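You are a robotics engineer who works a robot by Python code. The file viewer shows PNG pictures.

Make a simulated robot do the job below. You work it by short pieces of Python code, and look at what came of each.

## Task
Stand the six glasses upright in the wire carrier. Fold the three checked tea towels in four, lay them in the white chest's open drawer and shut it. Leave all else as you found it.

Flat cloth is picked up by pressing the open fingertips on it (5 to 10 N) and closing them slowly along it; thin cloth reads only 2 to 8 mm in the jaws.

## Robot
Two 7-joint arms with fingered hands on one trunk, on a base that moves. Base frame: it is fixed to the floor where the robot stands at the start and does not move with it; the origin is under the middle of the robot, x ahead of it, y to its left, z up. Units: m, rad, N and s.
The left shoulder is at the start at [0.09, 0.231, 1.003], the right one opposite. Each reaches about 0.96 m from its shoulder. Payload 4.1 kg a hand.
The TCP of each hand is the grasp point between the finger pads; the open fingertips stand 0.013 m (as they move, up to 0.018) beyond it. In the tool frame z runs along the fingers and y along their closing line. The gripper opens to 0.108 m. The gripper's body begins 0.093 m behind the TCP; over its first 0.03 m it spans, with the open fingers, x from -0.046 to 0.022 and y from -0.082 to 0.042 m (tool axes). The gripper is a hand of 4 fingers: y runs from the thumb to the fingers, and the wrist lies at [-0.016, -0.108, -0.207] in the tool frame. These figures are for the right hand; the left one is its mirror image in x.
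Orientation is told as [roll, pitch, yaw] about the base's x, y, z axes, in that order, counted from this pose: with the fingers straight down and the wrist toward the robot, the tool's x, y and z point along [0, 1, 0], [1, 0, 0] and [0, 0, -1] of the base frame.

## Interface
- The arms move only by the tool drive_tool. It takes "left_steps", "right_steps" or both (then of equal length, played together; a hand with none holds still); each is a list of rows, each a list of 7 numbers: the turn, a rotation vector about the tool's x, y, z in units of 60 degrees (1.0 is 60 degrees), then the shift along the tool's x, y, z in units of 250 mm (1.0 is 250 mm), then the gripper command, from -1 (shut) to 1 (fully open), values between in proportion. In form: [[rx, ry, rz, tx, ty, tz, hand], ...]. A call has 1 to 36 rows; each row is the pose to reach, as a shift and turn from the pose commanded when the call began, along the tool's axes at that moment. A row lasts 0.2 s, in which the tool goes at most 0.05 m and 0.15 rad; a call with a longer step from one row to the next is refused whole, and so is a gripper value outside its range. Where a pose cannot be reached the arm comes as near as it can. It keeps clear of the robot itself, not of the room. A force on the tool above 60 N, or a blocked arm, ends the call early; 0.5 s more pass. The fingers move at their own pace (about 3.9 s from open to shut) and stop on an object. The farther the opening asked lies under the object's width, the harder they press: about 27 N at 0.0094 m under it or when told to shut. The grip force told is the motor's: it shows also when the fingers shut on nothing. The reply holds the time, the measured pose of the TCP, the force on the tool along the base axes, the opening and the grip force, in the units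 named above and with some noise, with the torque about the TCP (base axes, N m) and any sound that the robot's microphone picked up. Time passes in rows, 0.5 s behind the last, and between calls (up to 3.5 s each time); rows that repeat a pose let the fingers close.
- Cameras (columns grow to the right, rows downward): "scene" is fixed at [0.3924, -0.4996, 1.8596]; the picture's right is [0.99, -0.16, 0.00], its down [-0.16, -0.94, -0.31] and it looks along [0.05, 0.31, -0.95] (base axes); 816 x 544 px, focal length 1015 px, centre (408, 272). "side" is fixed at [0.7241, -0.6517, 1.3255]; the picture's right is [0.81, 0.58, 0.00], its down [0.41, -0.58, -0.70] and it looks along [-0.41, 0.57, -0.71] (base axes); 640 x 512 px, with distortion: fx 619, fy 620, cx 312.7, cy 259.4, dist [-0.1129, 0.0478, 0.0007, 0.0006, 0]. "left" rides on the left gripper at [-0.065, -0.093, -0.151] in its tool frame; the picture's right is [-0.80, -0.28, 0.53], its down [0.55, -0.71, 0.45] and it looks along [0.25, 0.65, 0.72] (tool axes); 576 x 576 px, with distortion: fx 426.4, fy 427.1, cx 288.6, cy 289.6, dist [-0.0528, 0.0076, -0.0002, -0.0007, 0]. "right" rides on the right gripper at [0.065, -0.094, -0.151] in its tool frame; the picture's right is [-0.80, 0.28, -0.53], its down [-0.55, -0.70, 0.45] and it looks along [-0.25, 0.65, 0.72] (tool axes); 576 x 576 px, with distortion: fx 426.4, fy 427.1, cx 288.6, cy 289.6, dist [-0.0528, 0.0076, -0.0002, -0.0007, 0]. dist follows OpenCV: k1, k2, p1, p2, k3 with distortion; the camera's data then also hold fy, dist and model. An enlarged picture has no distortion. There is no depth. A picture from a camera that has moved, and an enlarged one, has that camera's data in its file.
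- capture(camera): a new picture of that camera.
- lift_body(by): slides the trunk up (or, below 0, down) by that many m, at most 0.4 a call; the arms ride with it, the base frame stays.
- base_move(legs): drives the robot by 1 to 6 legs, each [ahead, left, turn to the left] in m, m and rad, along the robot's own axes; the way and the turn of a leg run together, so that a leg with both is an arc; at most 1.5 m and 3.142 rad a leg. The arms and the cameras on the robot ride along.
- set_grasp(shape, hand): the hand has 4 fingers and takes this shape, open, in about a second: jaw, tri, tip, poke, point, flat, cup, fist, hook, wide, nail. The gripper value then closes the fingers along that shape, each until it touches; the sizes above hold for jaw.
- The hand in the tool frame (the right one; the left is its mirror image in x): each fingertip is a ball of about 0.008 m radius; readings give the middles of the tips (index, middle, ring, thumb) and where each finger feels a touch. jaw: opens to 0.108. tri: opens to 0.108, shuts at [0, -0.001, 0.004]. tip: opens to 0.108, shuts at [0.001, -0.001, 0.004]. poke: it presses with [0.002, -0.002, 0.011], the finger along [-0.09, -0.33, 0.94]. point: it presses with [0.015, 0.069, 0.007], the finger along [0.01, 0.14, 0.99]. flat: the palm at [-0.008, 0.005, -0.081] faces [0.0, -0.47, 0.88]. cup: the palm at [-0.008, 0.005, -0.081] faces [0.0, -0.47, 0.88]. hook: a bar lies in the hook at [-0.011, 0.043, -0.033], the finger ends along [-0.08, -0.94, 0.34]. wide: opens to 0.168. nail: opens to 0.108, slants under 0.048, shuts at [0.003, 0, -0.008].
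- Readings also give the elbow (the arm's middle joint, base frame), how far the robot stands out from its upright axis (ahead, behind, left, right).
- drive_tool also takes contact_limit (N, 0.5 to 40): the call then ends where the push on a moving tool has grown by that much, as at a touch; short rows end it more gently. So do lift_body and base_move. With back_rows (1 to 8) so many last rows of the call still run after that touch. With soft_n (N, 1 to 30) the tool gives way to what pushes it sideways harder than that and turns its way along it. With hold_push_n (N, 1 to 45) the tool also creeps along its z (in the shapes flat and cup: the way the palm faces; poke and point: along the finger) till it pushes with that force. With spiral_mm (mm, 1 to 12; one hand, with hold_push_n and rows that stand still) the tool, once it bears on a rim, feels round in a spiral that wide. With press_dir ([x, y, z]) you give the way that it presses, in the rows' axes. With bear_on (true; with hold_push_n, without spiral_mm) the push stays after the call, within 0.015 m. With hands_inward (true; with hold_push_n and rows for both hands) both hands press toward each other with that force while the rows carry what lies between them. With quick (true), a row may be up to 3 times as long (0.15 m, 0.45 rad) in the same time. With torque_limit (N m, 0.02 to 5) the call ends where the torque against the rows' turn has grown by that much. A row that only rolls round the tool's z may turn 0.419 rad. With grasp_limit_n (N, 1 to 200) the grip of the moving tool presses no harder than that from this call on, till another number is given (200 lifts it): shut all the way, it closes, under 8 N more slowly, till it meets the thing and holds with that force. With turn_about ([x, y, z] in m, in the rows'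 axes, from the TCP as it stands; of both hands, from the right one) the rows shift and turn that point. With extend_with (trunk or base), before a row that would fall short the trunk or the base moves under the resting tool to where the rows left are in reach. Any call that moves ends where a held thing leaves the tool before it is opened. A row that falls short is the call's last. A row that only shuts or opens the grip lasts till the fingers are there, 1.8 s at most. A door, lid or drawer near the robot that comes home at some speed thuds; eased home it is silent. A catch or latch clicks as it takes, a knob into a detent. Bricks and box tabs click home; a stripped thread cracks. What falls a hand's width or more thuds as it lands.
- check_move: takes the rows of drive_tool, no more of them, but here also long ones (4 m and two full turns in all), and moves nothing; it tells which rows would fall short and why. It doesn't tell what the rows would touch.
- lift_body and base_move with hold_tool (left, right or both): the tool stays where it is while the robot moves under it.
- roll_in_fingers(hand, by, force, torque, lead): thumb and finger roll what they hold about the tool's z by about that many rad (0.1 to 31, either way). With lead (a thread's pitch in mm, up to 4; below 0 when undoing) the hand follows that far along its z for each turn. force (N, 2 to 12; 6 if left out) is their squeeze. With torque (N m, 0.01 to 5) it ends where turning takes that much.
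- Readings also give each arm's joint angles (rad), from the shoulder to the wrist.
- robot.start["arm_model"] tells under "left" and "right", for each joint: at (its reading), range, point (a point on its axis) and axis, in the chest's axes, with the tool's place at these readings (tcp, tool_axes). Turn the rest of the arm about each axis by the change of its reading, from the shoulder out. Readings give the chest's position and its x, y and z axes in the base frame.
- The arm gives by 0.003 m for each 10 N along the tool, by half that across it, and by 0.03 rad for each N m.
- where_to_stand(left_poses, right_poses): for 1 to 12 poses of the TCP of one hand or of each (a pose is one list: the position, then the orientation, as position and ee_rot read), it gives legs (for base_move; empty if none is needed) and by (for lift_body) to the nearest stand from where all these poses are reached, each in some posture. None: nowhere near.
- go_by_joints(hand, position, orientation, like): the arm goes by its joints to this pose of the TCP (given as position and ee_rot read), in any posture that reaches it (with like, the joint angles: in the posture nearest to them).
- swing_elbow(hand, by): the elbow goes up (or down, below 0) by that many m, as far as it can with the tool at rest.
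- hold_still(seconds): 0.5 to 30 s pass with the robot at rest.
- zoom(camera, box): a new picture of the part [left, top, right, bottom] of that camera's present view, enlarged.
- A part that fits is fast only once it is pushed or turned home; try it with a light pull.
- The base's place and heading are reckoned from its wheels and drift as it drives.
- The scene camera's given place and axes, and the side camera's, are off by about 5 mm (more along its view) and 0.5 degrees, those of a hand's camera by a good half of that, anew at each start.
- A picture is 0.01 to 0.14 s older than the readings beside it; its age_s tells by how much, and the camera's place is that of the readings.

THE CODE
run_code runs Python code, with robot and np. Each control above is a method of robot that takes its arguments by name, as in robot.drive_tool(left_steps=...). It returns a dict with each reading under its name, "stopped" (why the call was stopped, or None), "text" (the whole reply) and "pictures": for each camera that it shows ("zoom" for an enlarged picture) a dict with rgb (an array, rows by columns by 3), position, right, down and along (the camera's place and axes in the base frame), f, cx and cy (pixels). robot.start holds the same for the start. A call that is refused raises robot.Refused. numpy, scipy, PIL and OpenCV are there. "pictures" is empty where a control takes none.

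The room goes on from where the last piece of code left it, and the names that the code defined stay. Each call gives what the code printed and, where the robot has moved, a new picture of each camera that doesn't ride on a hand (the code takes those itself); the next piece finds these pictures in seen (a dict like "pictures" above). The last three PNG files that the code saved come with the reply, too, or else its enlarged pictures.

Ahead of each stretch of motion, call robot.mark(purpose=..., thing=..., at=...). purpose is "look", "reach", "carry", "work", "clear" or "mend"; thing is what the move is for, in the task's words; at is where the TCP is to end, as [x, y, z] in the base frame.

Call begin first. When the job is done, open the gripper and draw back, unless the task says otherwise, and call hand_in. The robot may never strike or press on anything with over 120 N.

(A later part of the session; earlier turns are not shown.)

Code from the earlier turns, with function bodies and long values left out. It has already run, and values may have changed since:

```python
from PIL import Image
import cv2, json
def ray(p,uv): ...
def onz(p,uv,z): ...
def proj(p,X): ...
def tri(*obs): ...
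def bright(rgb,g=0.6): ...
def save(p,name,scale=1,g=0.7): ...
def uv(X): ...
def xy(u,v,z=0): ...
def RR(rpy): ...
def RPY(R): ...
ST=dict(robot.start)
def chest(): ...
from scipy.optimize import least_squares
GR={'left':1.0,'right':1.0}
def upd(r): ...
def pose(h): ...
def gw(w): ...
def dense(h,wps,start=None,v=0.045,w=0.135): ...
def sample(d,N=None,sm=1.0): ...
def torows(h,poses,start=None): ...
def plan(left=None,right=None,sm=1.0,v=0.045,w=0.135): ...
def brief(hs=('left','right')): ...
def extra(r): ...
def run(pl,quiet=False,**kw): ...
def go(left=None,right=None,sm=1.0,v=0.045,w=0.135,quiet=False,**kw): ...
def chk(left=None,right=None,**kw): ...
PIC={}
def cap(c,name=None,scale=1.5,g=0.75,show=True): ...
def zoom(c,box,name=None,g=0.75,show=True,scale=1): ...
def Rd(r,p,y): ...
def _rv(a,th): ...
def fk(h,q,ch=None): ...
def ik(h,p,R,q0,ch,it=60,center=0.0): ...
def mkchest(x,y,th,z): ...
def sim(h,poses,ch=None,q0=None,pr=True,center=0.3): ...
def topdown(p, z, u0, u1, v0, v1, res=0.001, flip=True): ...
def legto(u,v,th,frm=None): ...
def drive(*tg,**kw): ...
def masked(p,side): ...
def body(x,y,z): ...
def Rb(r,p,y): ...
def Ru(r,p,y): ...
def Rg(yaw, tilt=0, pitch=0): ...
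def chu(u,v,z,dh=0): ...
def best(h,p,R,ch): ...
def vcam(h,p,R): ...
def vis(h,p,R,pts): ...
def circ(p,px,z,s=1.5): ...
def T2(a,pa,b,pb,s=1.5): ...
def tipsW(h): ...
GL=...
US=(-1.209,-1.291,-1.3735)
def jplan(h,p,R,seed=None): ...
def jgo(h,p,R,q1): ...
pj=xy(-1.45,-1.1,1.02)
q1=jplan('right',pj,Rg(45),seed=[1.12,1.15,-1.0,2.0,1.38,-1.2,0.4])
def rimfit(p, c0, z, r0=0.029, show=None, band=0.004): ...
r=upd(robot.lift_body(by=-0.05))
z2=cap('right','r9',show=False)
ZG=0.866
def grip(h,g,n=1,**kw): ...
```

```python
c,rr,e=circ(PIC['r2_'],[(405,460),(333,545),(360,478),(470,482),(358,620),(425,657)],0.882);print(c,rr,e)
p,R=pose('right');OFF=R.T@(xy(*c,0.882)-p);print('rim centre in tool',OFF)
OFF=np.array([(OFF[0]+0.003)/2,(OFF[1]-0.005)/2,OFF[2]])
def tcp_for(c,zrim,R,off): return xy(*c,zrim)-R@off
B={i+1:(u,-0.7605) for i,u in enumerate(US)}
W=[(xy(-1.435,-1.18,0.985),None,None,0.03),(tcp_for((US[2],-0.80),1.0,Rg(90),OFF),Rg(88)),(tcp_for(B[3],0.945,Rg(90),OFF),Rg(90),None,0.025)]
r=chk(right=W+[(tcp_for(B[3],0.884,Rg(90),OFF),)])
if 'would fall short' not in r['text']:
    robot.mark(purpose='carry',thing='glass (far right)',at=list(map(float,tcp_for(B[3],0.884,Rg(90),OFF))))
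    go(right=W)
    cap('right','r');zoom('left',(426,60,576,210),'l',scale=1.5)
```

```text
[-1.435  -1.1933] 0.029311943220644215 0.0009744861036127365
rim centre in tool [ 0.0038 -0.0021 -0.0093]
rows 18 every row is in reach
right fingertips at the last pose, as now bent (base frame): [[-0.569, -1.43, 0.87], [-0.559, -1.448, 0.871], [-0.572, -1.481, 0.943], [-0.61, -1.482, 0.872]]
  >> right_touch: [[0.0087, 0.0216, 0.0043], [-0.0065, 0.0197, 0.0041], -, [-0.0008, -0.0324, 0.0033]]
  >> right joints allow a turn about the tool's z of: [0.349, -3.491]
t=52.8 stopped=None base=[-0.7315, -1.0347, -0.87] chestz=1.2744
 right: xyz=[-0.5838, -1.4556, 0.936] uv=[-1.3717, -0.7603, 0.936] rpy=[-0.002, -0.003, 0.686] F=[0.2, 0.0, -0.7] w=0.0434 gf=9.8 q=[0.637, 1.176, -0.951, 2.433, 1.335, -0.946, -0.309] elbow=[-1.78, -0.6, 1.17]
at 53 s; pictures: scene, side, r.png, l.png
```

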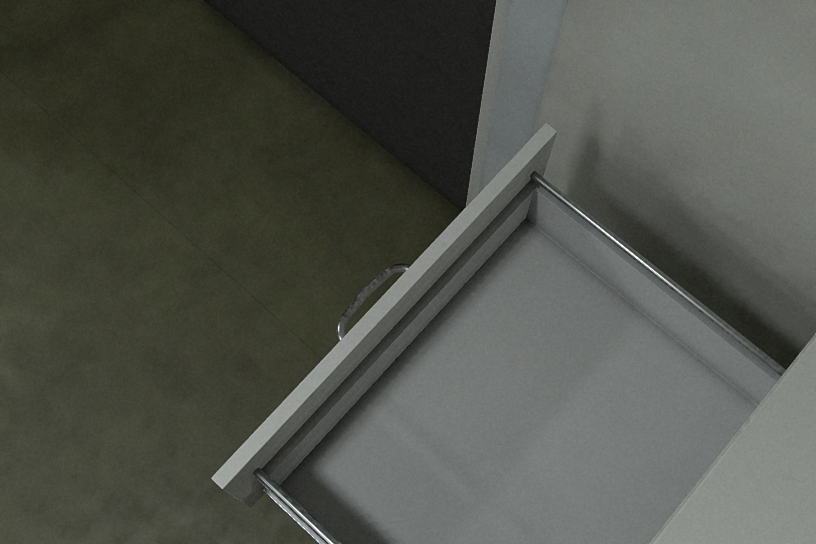

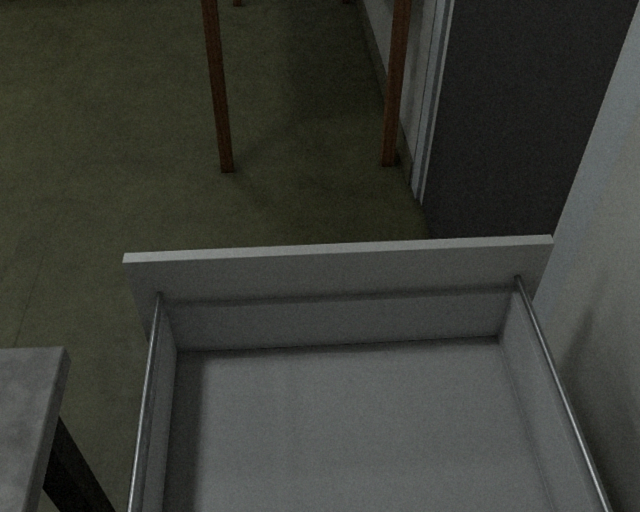

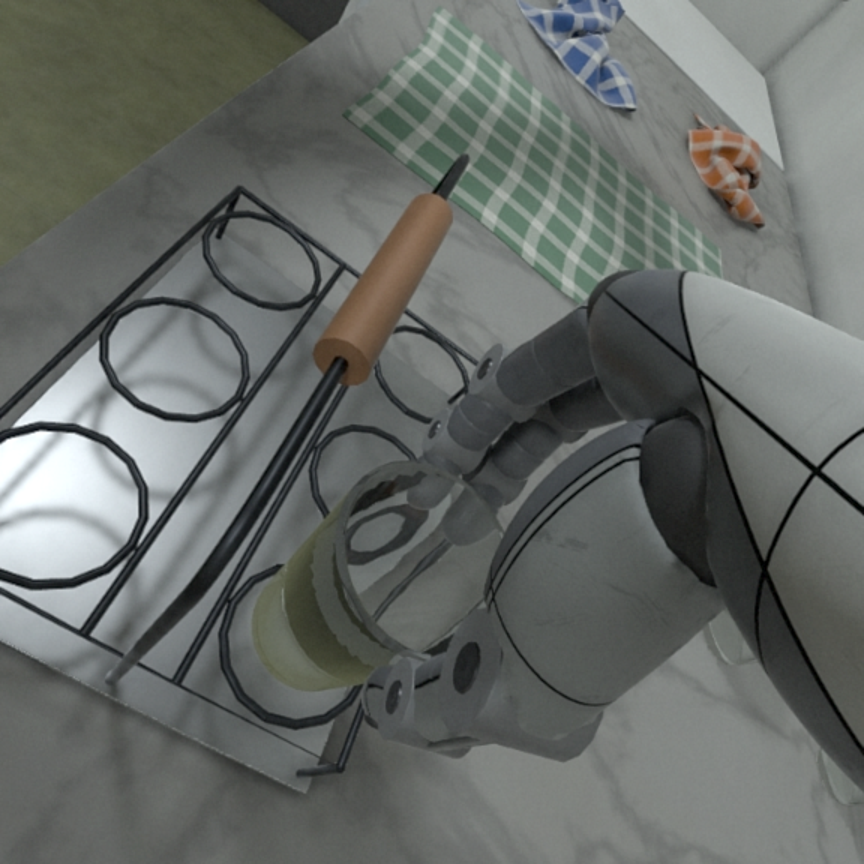

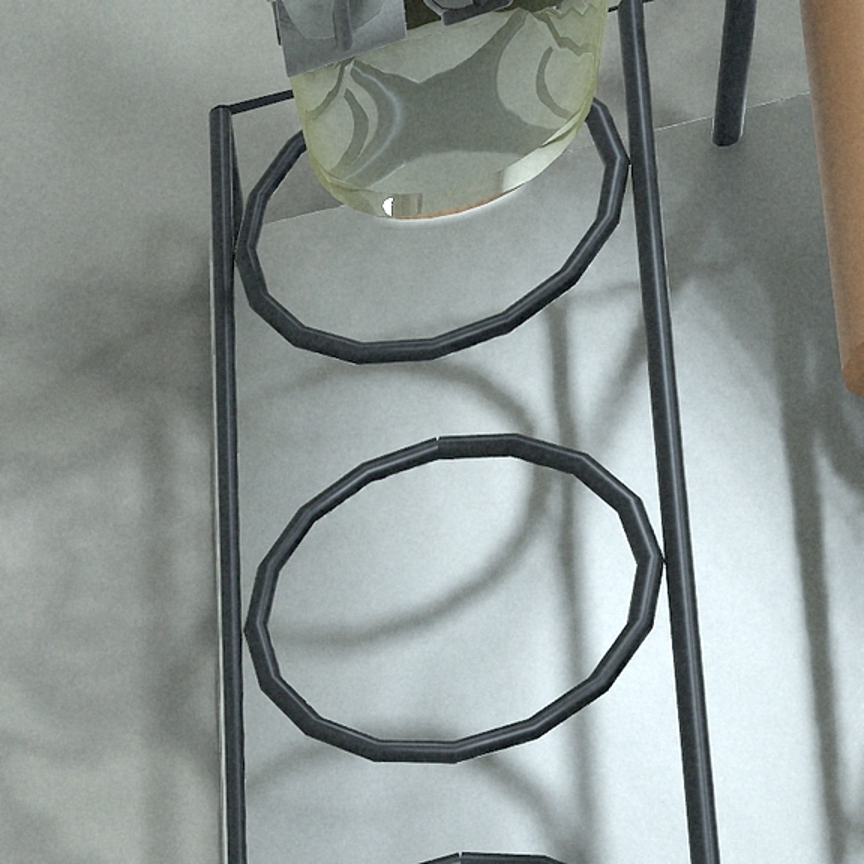

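```python
def circr(p,px,z,r,c0,s=1.5):
    X=uv(onz(p,np.array(px)/s,z))[:,:2]
    o=least_squares(lambda c:np.linalg.norm(X-c,axis=1)-r,c0);return o.x,np.abs(o.fun).max()
zb=0.795+0.0633
print('L ring',circ(PIC['l'],[(245,250),(385,353),(616,170),(295,335),(510,320),(580,262),(300,140)],0.839),'foot',circr(PIC['l'],[(330,192),(400,219),(480,205),(545,170),(582,130)],zb+0.002,0.022,B[3]))
print('R ring',circ(PIC['r'],[(224,650),(285,723),(240,592),(275,569),(245,702),(345,705)],0.839),'foot',circr(PIC['r'],[(252,620),(262,660),(290,684),(320,690),(262,592)],zb+0.002,0.022,B[3]))
print('F3',circ(PIC['r'],[(60,426),(143,495),(50,585),(0,437),(115,447),(120,555),(0,575)],0.839))
print('F2',circ(PIC['r'],[(165,300),(104,350),(190,418),(245,372),(120,313),(222,325),(135,400)],0.839))
print('F1',circ(PIC['r'],[(245,213),(205,245),(280,306),(317,275),(295,232),(232,289)],0.839))
print('handle',T2('r',(340,362),'l7c',(778,2)) , T2('r',(432,200),'l7c',(852,333)))
```

```text
L ring (array([-1.374 , -0.7612]), np.float64(0.030647398398309662), np.float64(0.00030451195728643105)) foot (array([-1.3757, -0.7564]), np.float64(0.0004268809655397568))
R ring (array([-1.3725, -0.7612]), np.float64(0.03110426892759456), np.float64(0.00039152820057404905)) foot (array([-1.3741, -0.7566]), np.float64(0.0006880211131441716))
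F3 (array([-1.3724, -0.6547]), np.float64(0.030968585080426478), np.float64(0.0003540346983940505))
F2 (array([-1.2882, -0.6549]), np.float64(0.03067328156899597), np.float64(0.00035986271382166396))
F1 (array([-1.2034, -0.6548]), np.float64(0.03136137110396521), np.float64(0.001123094689138071))
handle (array([-1.3415, -0.7134,  0.9533]), [0.0064, 0.0064]) (array([-1.2421, -0.7087,  0.9522]), [0.0036, 0.0036])
at 53 s; pictures: none, as the robot has not moved
```

```python
B={1:(-1.2075,-0.761),2:(-1.290,-0.761),3:(-1.3733,-0.761)};F={1:(-1.2065,-0.655),2:(-1.2895,-0.655),3:(-1.373,-0.655)}
p,R=pose('right');d=xy(0.0015,-0.004)
go(right=[(p+d-[0,0,0.01],Rg(90),None,0.015),(np.r_[(p+d)[:2],0.885],None,None,0.015)])
p,R=pose('right')
r=go(right=[(np.r_[p[:2],0.871],None,None,0.004)],sm=0.01,contact_limit=5)
cap('right','r');zoom('left',(426,60,576,210),'l',scale=1.5)
```

```text
>> right_touch: [[0.0105, 0.0222, 0.004], [-0.0055, 0.0197, 0.0044], -, [-0.0006, -0.0325, 0.0028]]
  >> right joints allow a turn about the tool's z of: [2.443, -4.014]
t=54.3 stopped=None base=[-0.7315, -1.0347, -0.87] chestz=1.2744
 right: xyz=[-0.5798, -1.4576, 0.885] uv=[-1.3698, -0.7644, 0.885] rpy=[-0.002, -0.003, 0.688] F=[2.0, 0.2, -1.0] w=0.043 gf=9.6 q=[0.576, 1.112, -1.009, 2.346, 1.248, -0.911, -0.368] elbow=[-1.77, -0.6, 1.14]
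  >> right_touch: [[0.01, 0.0222, 0.0036], [-0.0071, 0.0194, 0.0036], -, [-0.0009, -0.0317, 0.0022]]
  >> right joints allow a turn about the tool's z of: [2.443, -4.014]
  >> stopped in row 4 (right hand): the force on the tool changed by as much as was asked; the commanded pose now lies on the row's line, as far along as the tool got
t=55.7 stopped=stopped in row 4 (right hand): the force on the tool changed by as much as was asked; the commanded pose now lies on the row's line, as far along as the tool got base=[-0.7315, -1.0347, -0.87] chestz=1.2744
 right: xyz=[-0.58, -1.4575, 0.8763] uv=[-1.3699, -0.7642, 0.8763] rpy=[-0.002, -0.004, 0.686] F=[-0.3, 0.5, 1.4] w=0.0437 gf=9.9 q=[0.565, 1.103, -1.018, 2.332, 1.234, -0.904, -0.379] elbow=[-1.77, -0.6, 1.13]
at 56 s; pictures: scene, side, r.png, l.png
```

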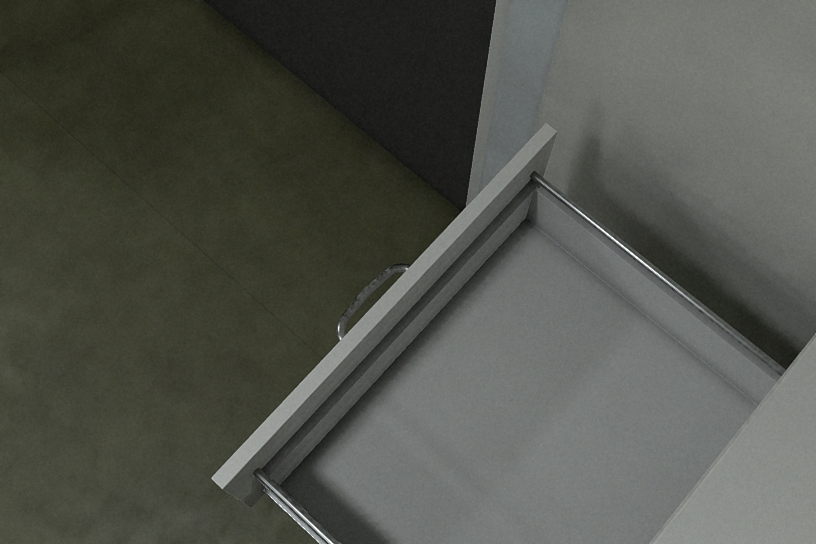

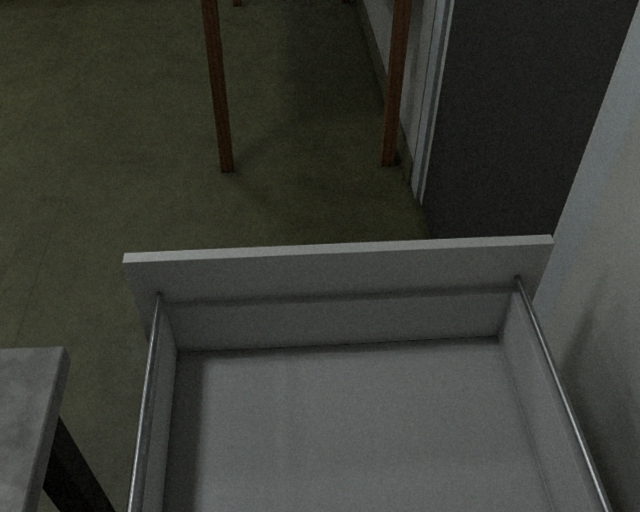

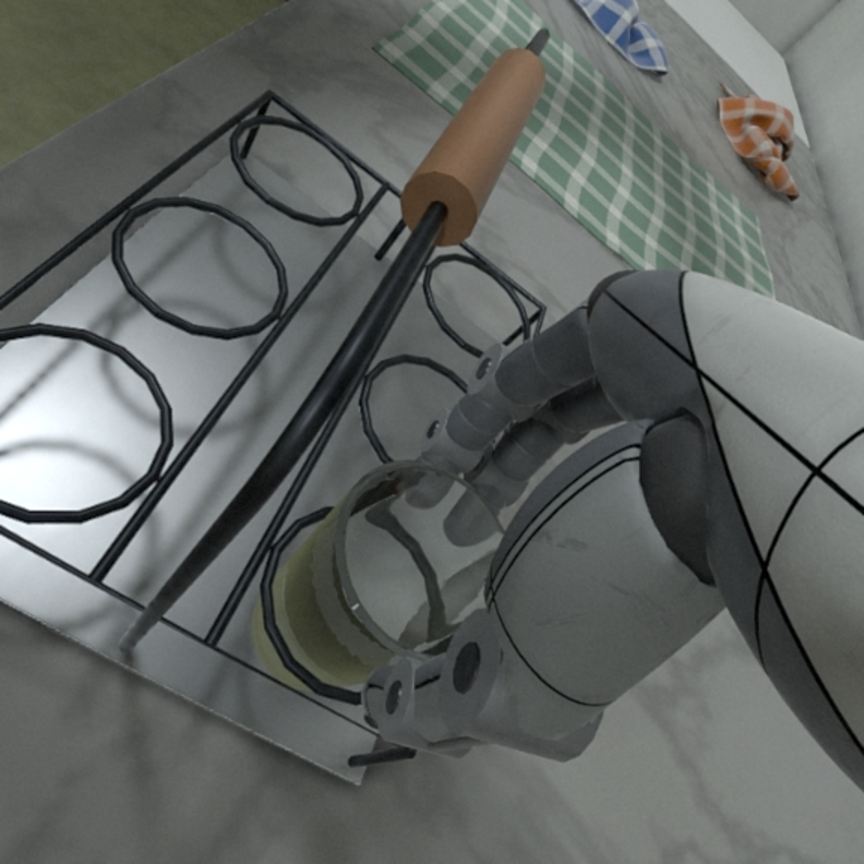

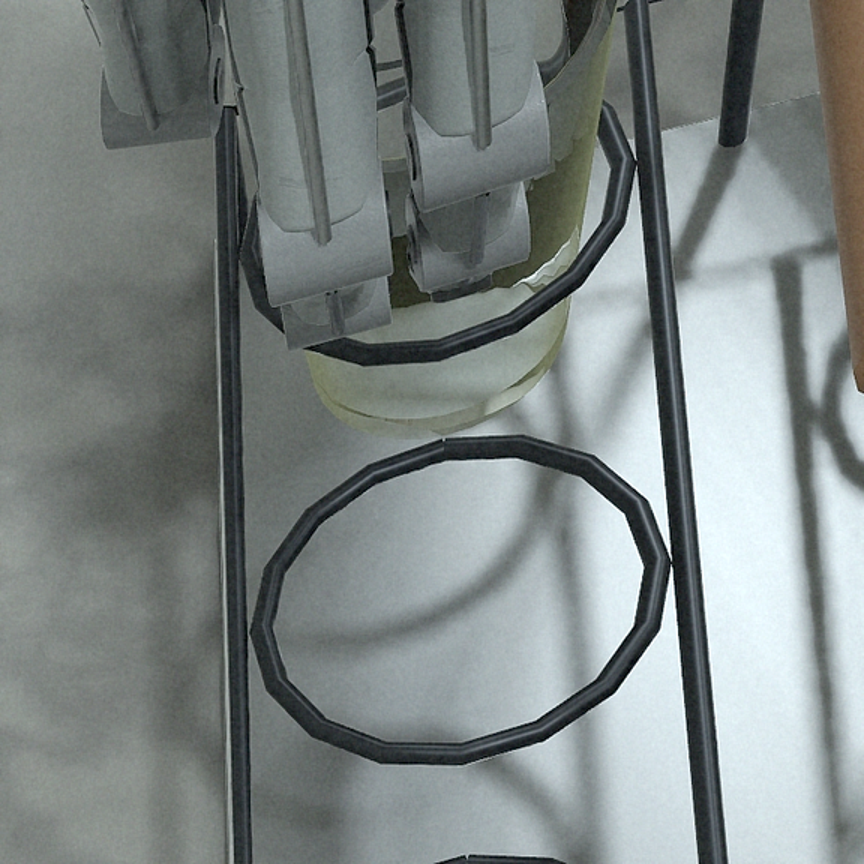

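```python
def release(h,w=0.066):
    return grip(h,gw(w),1)
p,R=pose('right');ZG=0.869
GR['right']=gw(0.066)
for y in (15,25,5):
    W=[(p+[0,0,0.045],None,None,0.025),(xy(-1.33,-0.87,0.97),Rg(75),gw(0.078)),(xy(*GL['L3'],0.94),Rg(y)),(xy(*GL['L3'],ZG),None,None,0.02)]
    r=chk(right=W)
    if 'would fall short' not in r['text']: break
else: W=None
if W:
    robot.mark(purpose='clear',thing='glass (far right)',at=list(map(float,p+[0,0,0.045])))
    release('right')
    robot.mark(purpose='reach',thing='glass (far left)',at=list(map(float,xy(*GL['L3'],ZG))))
    go(right=W);cap('right','r');cap('left','l')
```

```text
rows 17 every row is in reach
right fingertips at the last pose, as now bent (base frame): [[-0.192, -1.727, 0.863], [-0.206, -1.74, 0.863], [-0.238, -1.739, 0.939], [-0.252, -1.701, 0.865]]
  >> left_mean force: [0.61, -0.11, -1.16]
  >> right_mean force: [-0.19, 0.31, 1.25]
  >> right joints allow a turn about the tool's z of: [2.443, -4.014]
  >> right joints allow a turn about the tool's z of: [0.524, -0.349]
t=62.0 stopped=None base=[-0.7315, -1.0347, -0.87] chestz=1.2744
 right: xyz=[-0.2198, -1.72, 0.8674] uv=[-1.2563, -1.1952, 0.8674] rpy=[-0.005, 0.005, -0.628] F=[1.3, 1.0, 1.4] w=0.078 gf=0.0 q=[1.117, 0.209, -0.988, 0.735, 0.716, -0.84, 0.565] elbow=[-1.43, -0.78, 1.12]
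at 62 s; pictures: scene, side, r.png, l.png
```

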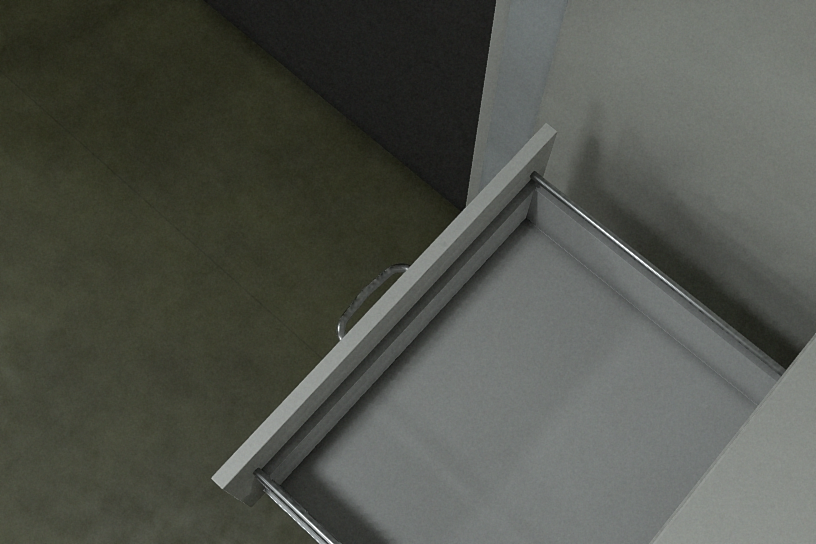

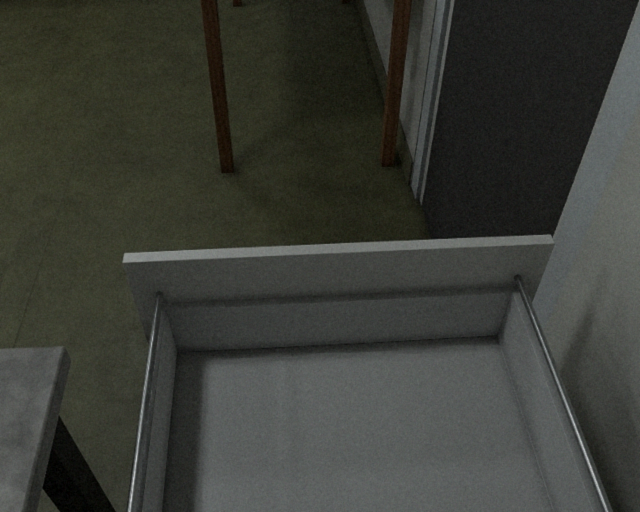

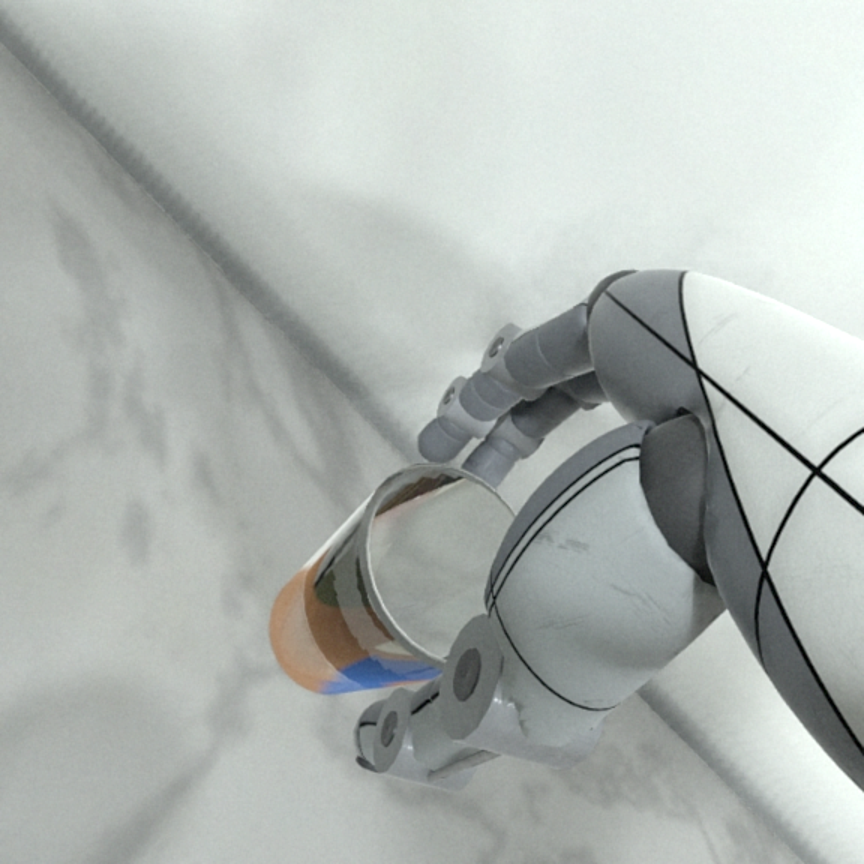

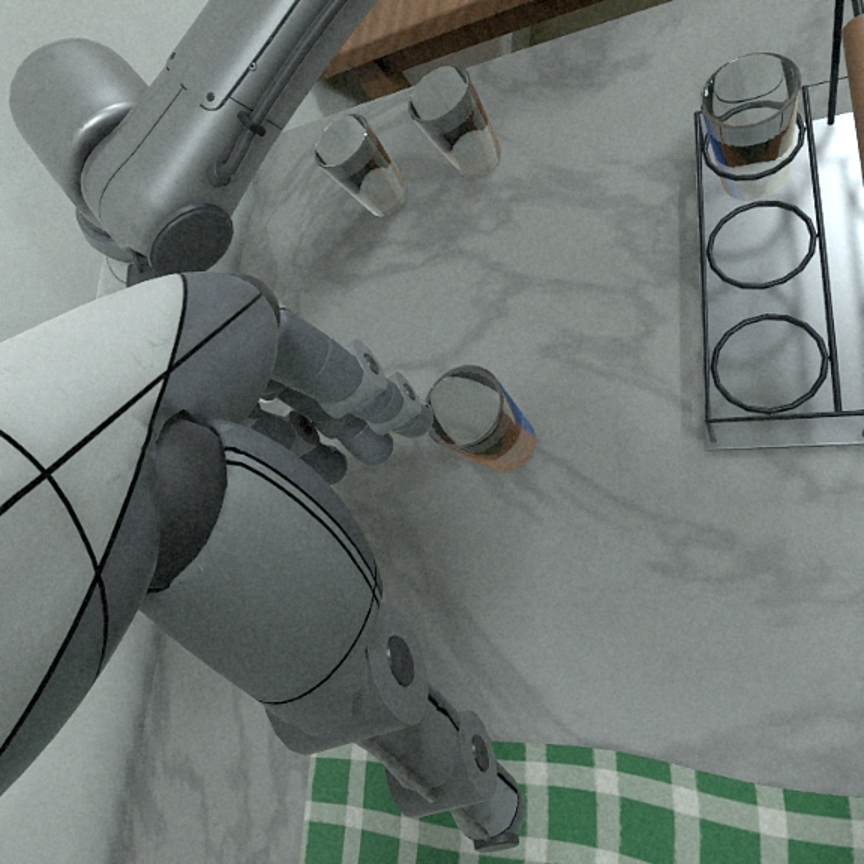

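```python
grip('right',-1,1,grasp_limit_n=10);brief(('right',));print(ST['right_fingertips'])
if ST['right_grip_force']<6: grip('right',-1,2);brief(('right',))
p,R=pose('right');ZP=p[2]
OFF=np.array([0.004,-0.001,-(0.882-ZP)])
W=[(p+xy(0,0.01,0.115),None,None,0.03),(tcp_for((B[2][0],-0.80),1.0,Rg(90),OFF),Rg(88)),(tcp_for(B[2],0.945,Rg(90),OFF),Rg(90),None,0.025)]
r=chk(right=W+[(tcp_for(B[2],0.884,Rg(90),OFF),)])
if 'would fall short' not in r['text'] and ST['right_grip_force']>6:
    robot.mark(purpose='carry',thing='glass (far left)',at=list(map(float,tcp_for(B[2],0.884,Rg(90),OFF))))
    go(right=W)
    cap('right','r');zoom('left',(426,80,576,230),'l',scale=1.5)
```

```text
>> left_mean force: [0.78, -0.31, -1.51]
  >> right_mean force: [1.16, 0.96, 1.38]
  >> right_touch: [[0.0091, 0.0205, 0.0039], [-0.0077, 0.0196, 0.0038], -, [-0.0029, -0.0333, 0.0024]]
  >> right joints allow a turn about the tool's z of: [0.524, -0.349]
t=64.5 stopped=None base=[-0.7315, -1.0347, -0.87] chestz=1.2744
 right: xyz=[-0.2196, -1.7198, 0.8672] uv=[-1.256, -1.1951, 0.8672] rpy=[-0.005, 0.005, -0.627] F=[1.2, 0.8, 1.3] w=0.0439 gf=9.5 q=[1.117, 0.209, -0.988, 0.733, 0.716, -0.84, 0.564] elbow=[-1.43, -0.78, 1.12]
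[[0.0101, 0.0252, 0.0045], [-0.0085, 0.0231, 0.0042], [-0.0269, -0.0072, -0.0665], [-0.0038, -0.0386, 0.0024]]
rows 19 every row is in reach
right fingertips at the last pose, as now bent (base frame): [[-0.503, -1.383, 0.865], [-0.492, -1.398, 0.865], [-0.505, -1.432, 0.935], [-0.543, -1.433, 0.866]]
  >> right_touch: [[0.0087, 0.0202, 0.0045], [-0.0079, 0.0187, 0.0035], -, [-0.0028, -0.0323, 0.0021]]
  >> right joints allow a turn about the tool's z of: [1.571, -4.363]
t=69.1 stopped=None base=[-0.7315, -1.0347, -0.87] chestz=1.2744
 right: xyz=[-0.5162, -1.4064, 0.9297] uv=[-1.2882, -0.7648, 0.9297] rpy=[-0.002, -0.002, 0.681] F=[0.7, 1.9, -0.4] w=0.0434 gf=9.6 q=[0.693, 0.925, -1.014, 2.393, 1.14, -1.07, -0.108] elbow=[-1.72, -0.65, 1.11]
at 69 s; pictures: scene, side, r.png, l.png
```

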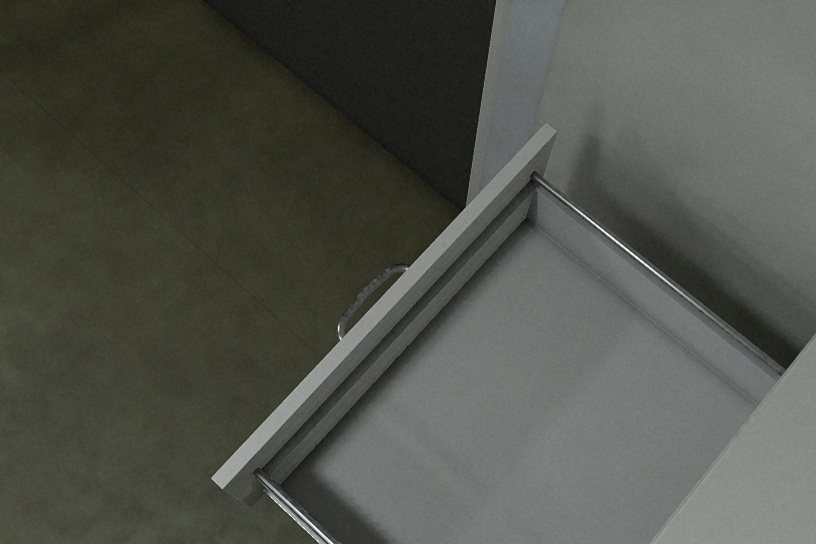

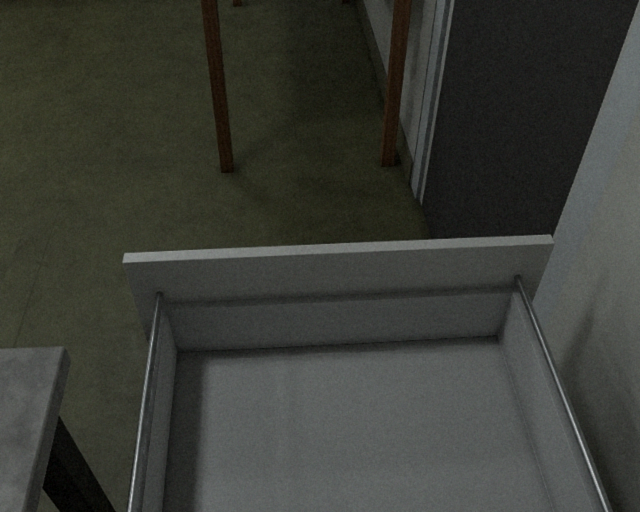

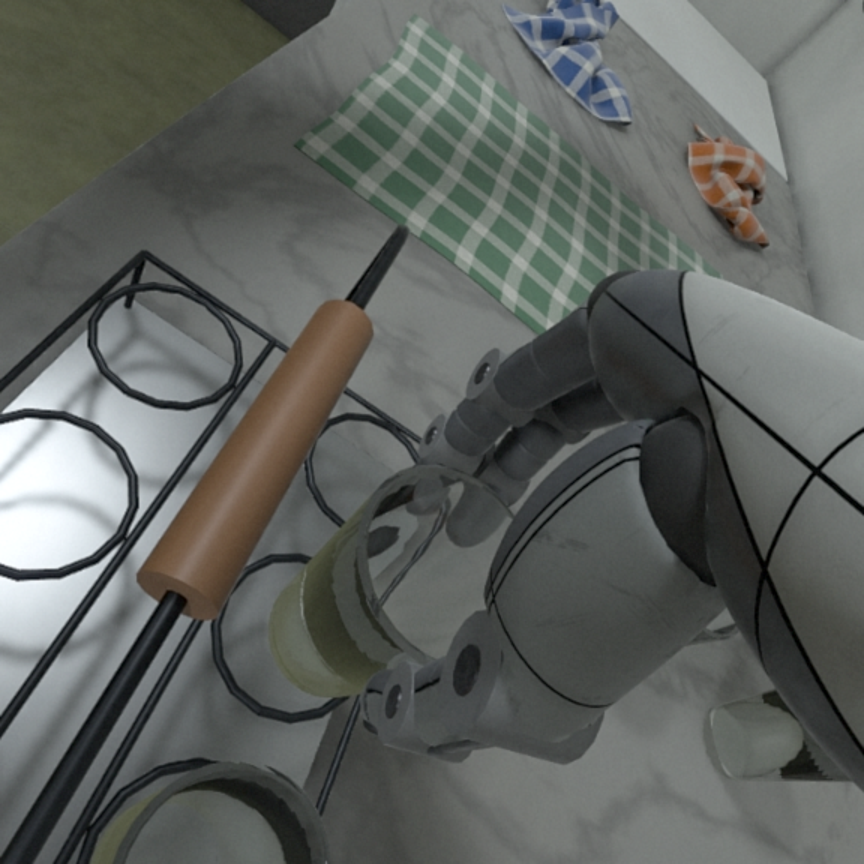

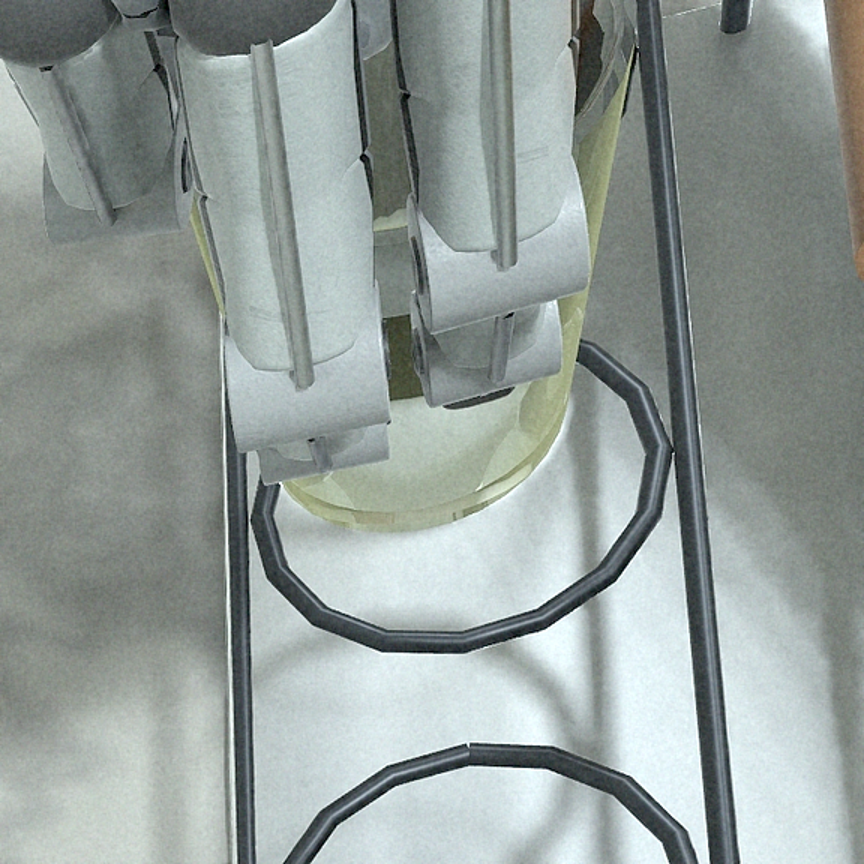

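```python
zb=0.795+0.0625
a=circ(PIC['l'],[(262,520),(425,642),(661,452),(320,615),(545,618),(612,570),(600,350)],0.839);b=circr(PIC['l'],[(285,490),(330,519),(400,531),(480,513),(540,465),(565,415)],zb+0.002,0.022,B[2]);print(a,b)
a2=circ(PIC['r'],[(216,645),(285,717),(243,575),(285,557),(235,690),(330,707)],0.839);b2=circr(PIC['r'],[(268,630),(278,668),(305,692),(335,697),(277,600)],zb+0.002,0.022,B[2]);print(a2,b2)
dd=((a[0]-b[0])+(a2[0]-b2[0]))/2;print(dd)
def seat(h,dd,ZP,R):
    p,_=pose(h);d=xy(*dd)
    go(**{h:[(p+d-[0,0,0.01],R,None,0.015),(np.r_[(p+d)[:2],ZP+0.012],None,None,0.015)]})
    p,_=pose(h)
    return go(**{h:[(np.r_[p[:2],ZP-0.001],None,None,0.004)]},sm=0.01,contact_limit=5)
if np.abs(dd).max()<0.009:
    seat('right',dd,ZP,Rg(90));cap('right','r');zoom('left',(376,30,576,300),'l',scale=1.5)
```

```text
(array([-1.2917, -0.7605]), np.float64(0.03111206187836529), np.float64(0.00038111428623144317)) (array([-1.2929, -0.7659]), np.float64(0.0006465211069275958))
(array([-1.2896, -0.7608]), np.float64(0.030974862056525453), np.float64(0.0002414686102267631)) (array([-1.2921, -0.7662]), np.float64(0.00028156230080109146))
[0.0018 0.0054]
  >> right_touch: [[0.0096, 0.0193, 0.0036], [-0.0079, 0.0199, 0.0033], -, [-0.0037, -0.0332, 0.0016]]
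  >> right joints allow a turn about the tool's z of: [2.269, -4.363]
t=70.6 stopped=None base=[-0.7315, -1.0347, -0.87] chestz=1.2744
 right: xyz=[-0.5187, -1.4013, 0.8797] uv=[-1.2869, -0.7593, 0.8797] rpy=[-0.002, -0.002, 0.681] F=[-0.6, -0.5, 1.2] w=0.0434 gf=10.0 q=[0.616, 0.885, -1.072, 2.327, 1.042, -1.023, -0.164] elbow=[-1.71, -0.63, 1.08]
  >> right_touch: [[0.0078, 0.0185, 0.0031], [-0.0073, 0.0188, 0.0045], -, [-0.0033, -0.0329, 0.0023]]
  >> right joints allow a turn about the tool's z of: [2.269, -4.363]
  >> stopped in row 4 (right hand): the force on the tool changed by as much as was asked; the commanded pose now lies on the row's line, as far along as the tool got
t=72.2 stopped=stopped in row 4 (right hand): the force on the tool changed by as much as was asked; the commanded pose now lies on the row's line, as far along as the tool got base=[-0.7315, -1.0347, -0.87] chestz=1.2743
 right: xyz=[-0.5183, -1.4004, 0.8709] uv=[-1.286, -0.7589, 0.8709] rpy=[-0.002, -0.002, 0.681] F=[0.0, -0.8, 2.2] w=0.0434 gf=10.2 q=[0.606, 0.876, -1.082, 2.313, 1.026, -1.014, -0.173] elbow=[-1.71, -0.63, 1.08]
at 72 s; pictures: scene, side, r.png, l.png
```

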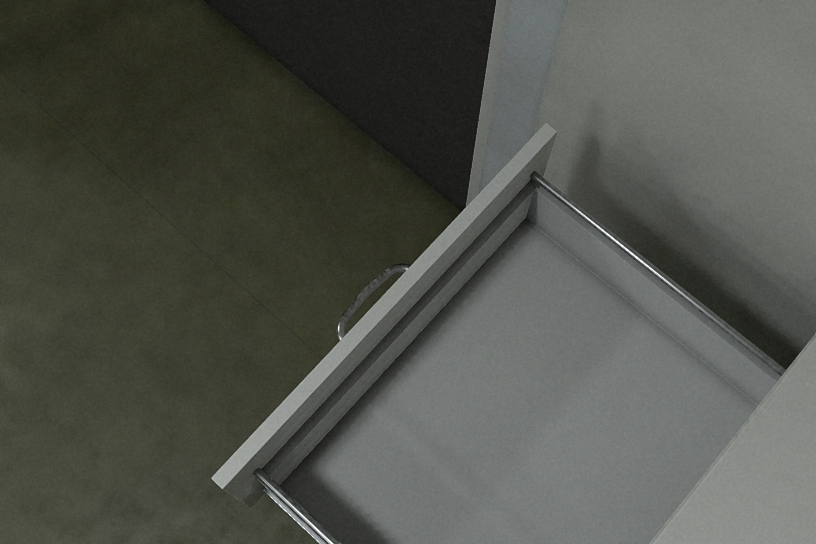

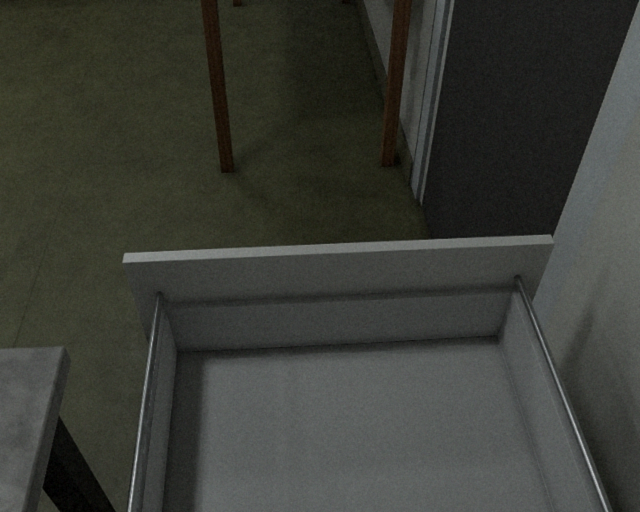

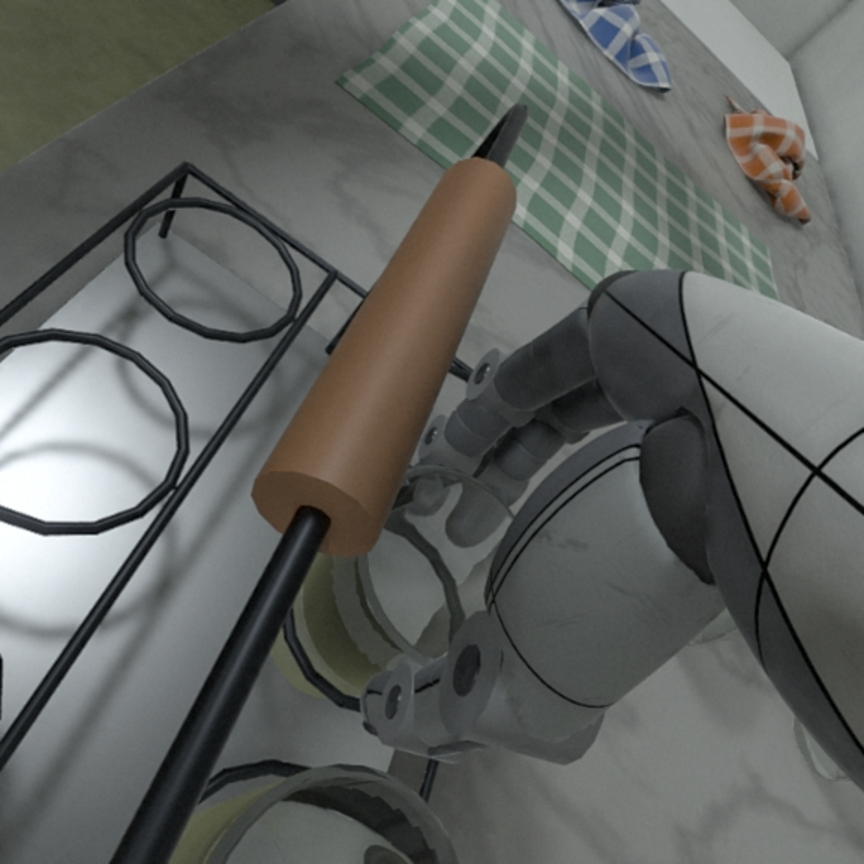

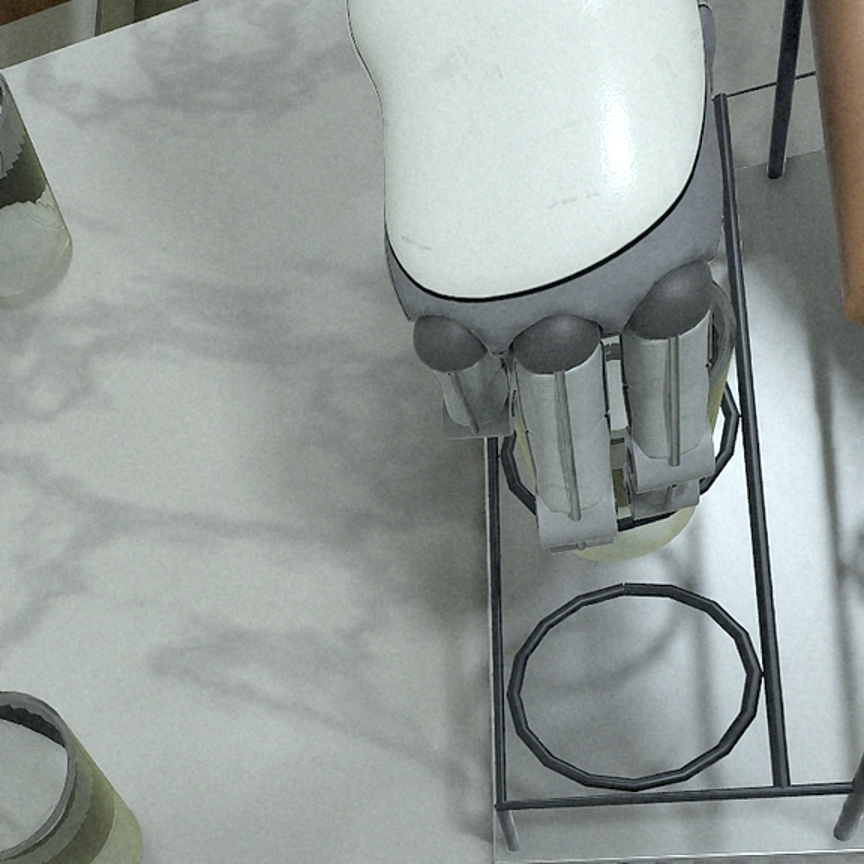

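```python
p,R=pose('right');ZG=0.868
GR['right']=gw(0.064)
RT=Rg(40,-18)
WR=[(p+[0,0,0.045],None,None,0.025),(xy(-1.34,-0.87,0.98),Rg(78,-4),gw(0.078)),(xy(*GL['R2'],0.94),RT),(xy(*GL['R2'],ZG),None,None,0.02)]
WL=[(xy(*GL['L2'],0.95),Rg(-30),gw(0.078),None,9),(xy(*GL['L2'],ZG),None,None,0.02)]
r=chk(right=WR,left=WL)
if 'would fall short' not in r['text']:
    robot.mark(purpose='clear',thing='glass (far left)',at=list(map(float,p+[0,0,0.045])))
    release('right',0.064)
    robot.mark(purpose='reach',thing='the two middle glasses',at=list(map(float,xy(*GL['L2'],ZG))))
    upd(robot.set_grasp(shape='tri',hand='left'))
    go(right=WR,left=WL);cap('right','r');cap('left','l')
```

```text
rows 15 every row is in reach
left fingertips at the last pose, as now bent (base frame): [[-0.263, -1.647, 0.865], [-0.244, -1.645, 0.865], [-0.226, -1.642, 0.869], [-0.266, -1.524, 0.867]]
right fingertips at the last pose, as now bent (base frame): [[-0.408, -1.749, 0.86], [-0.412, -1.767, 0.866], [-0.438, -1.756, 0.943], [-0.472, -1.749, 0.865]]
  >> left_mean force: [1.21, -0.03, -1.17]
  >> right_mean force: [-0.26, 0.26, 0.57]
  >> right joints allow a turn about the tool's z of: [2.269, -4.363]
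  >> left joints allow a turn about the tool's z of: [1.222, -1.92]
  >> right joints allow a turn about the tool's z of: [2.443, -1.745]
t=78.9 stopped=None base=[-0.7315, -1.0347, -0.87] chestz=1.2746
 left: xyz=[-0.2644, -1.5857, 0.8679] uv=[-1.2061, -1.0629, 0.8679] rpy=[0.0, 0.003, -1.414] F=[0.0, 0.8, 0.1] w=0.0763 gf=0.0 q=[0.993, 0.473, -1.197, 1.45, 0.672, -0.935, 0.744] elbow=[-0.88, -0.75, 1.1]
 right: xyz=[-0.4329, -1.7513, 0.8671] uv=[-1.4413, -1.0849, 0.8671] rpy=[-0.316, 0.004, -0.185] F=[-0.5, 0.0, 0.3] w=0.0782 gf=0.0 q=[0.737, 0.752, -0.925, 1.581, 0.602, -0.916, 0.199] elbow=[-1.66, -0.68, 1.08]
at 79 s; pictures: scene, side, r.png, l.png
```

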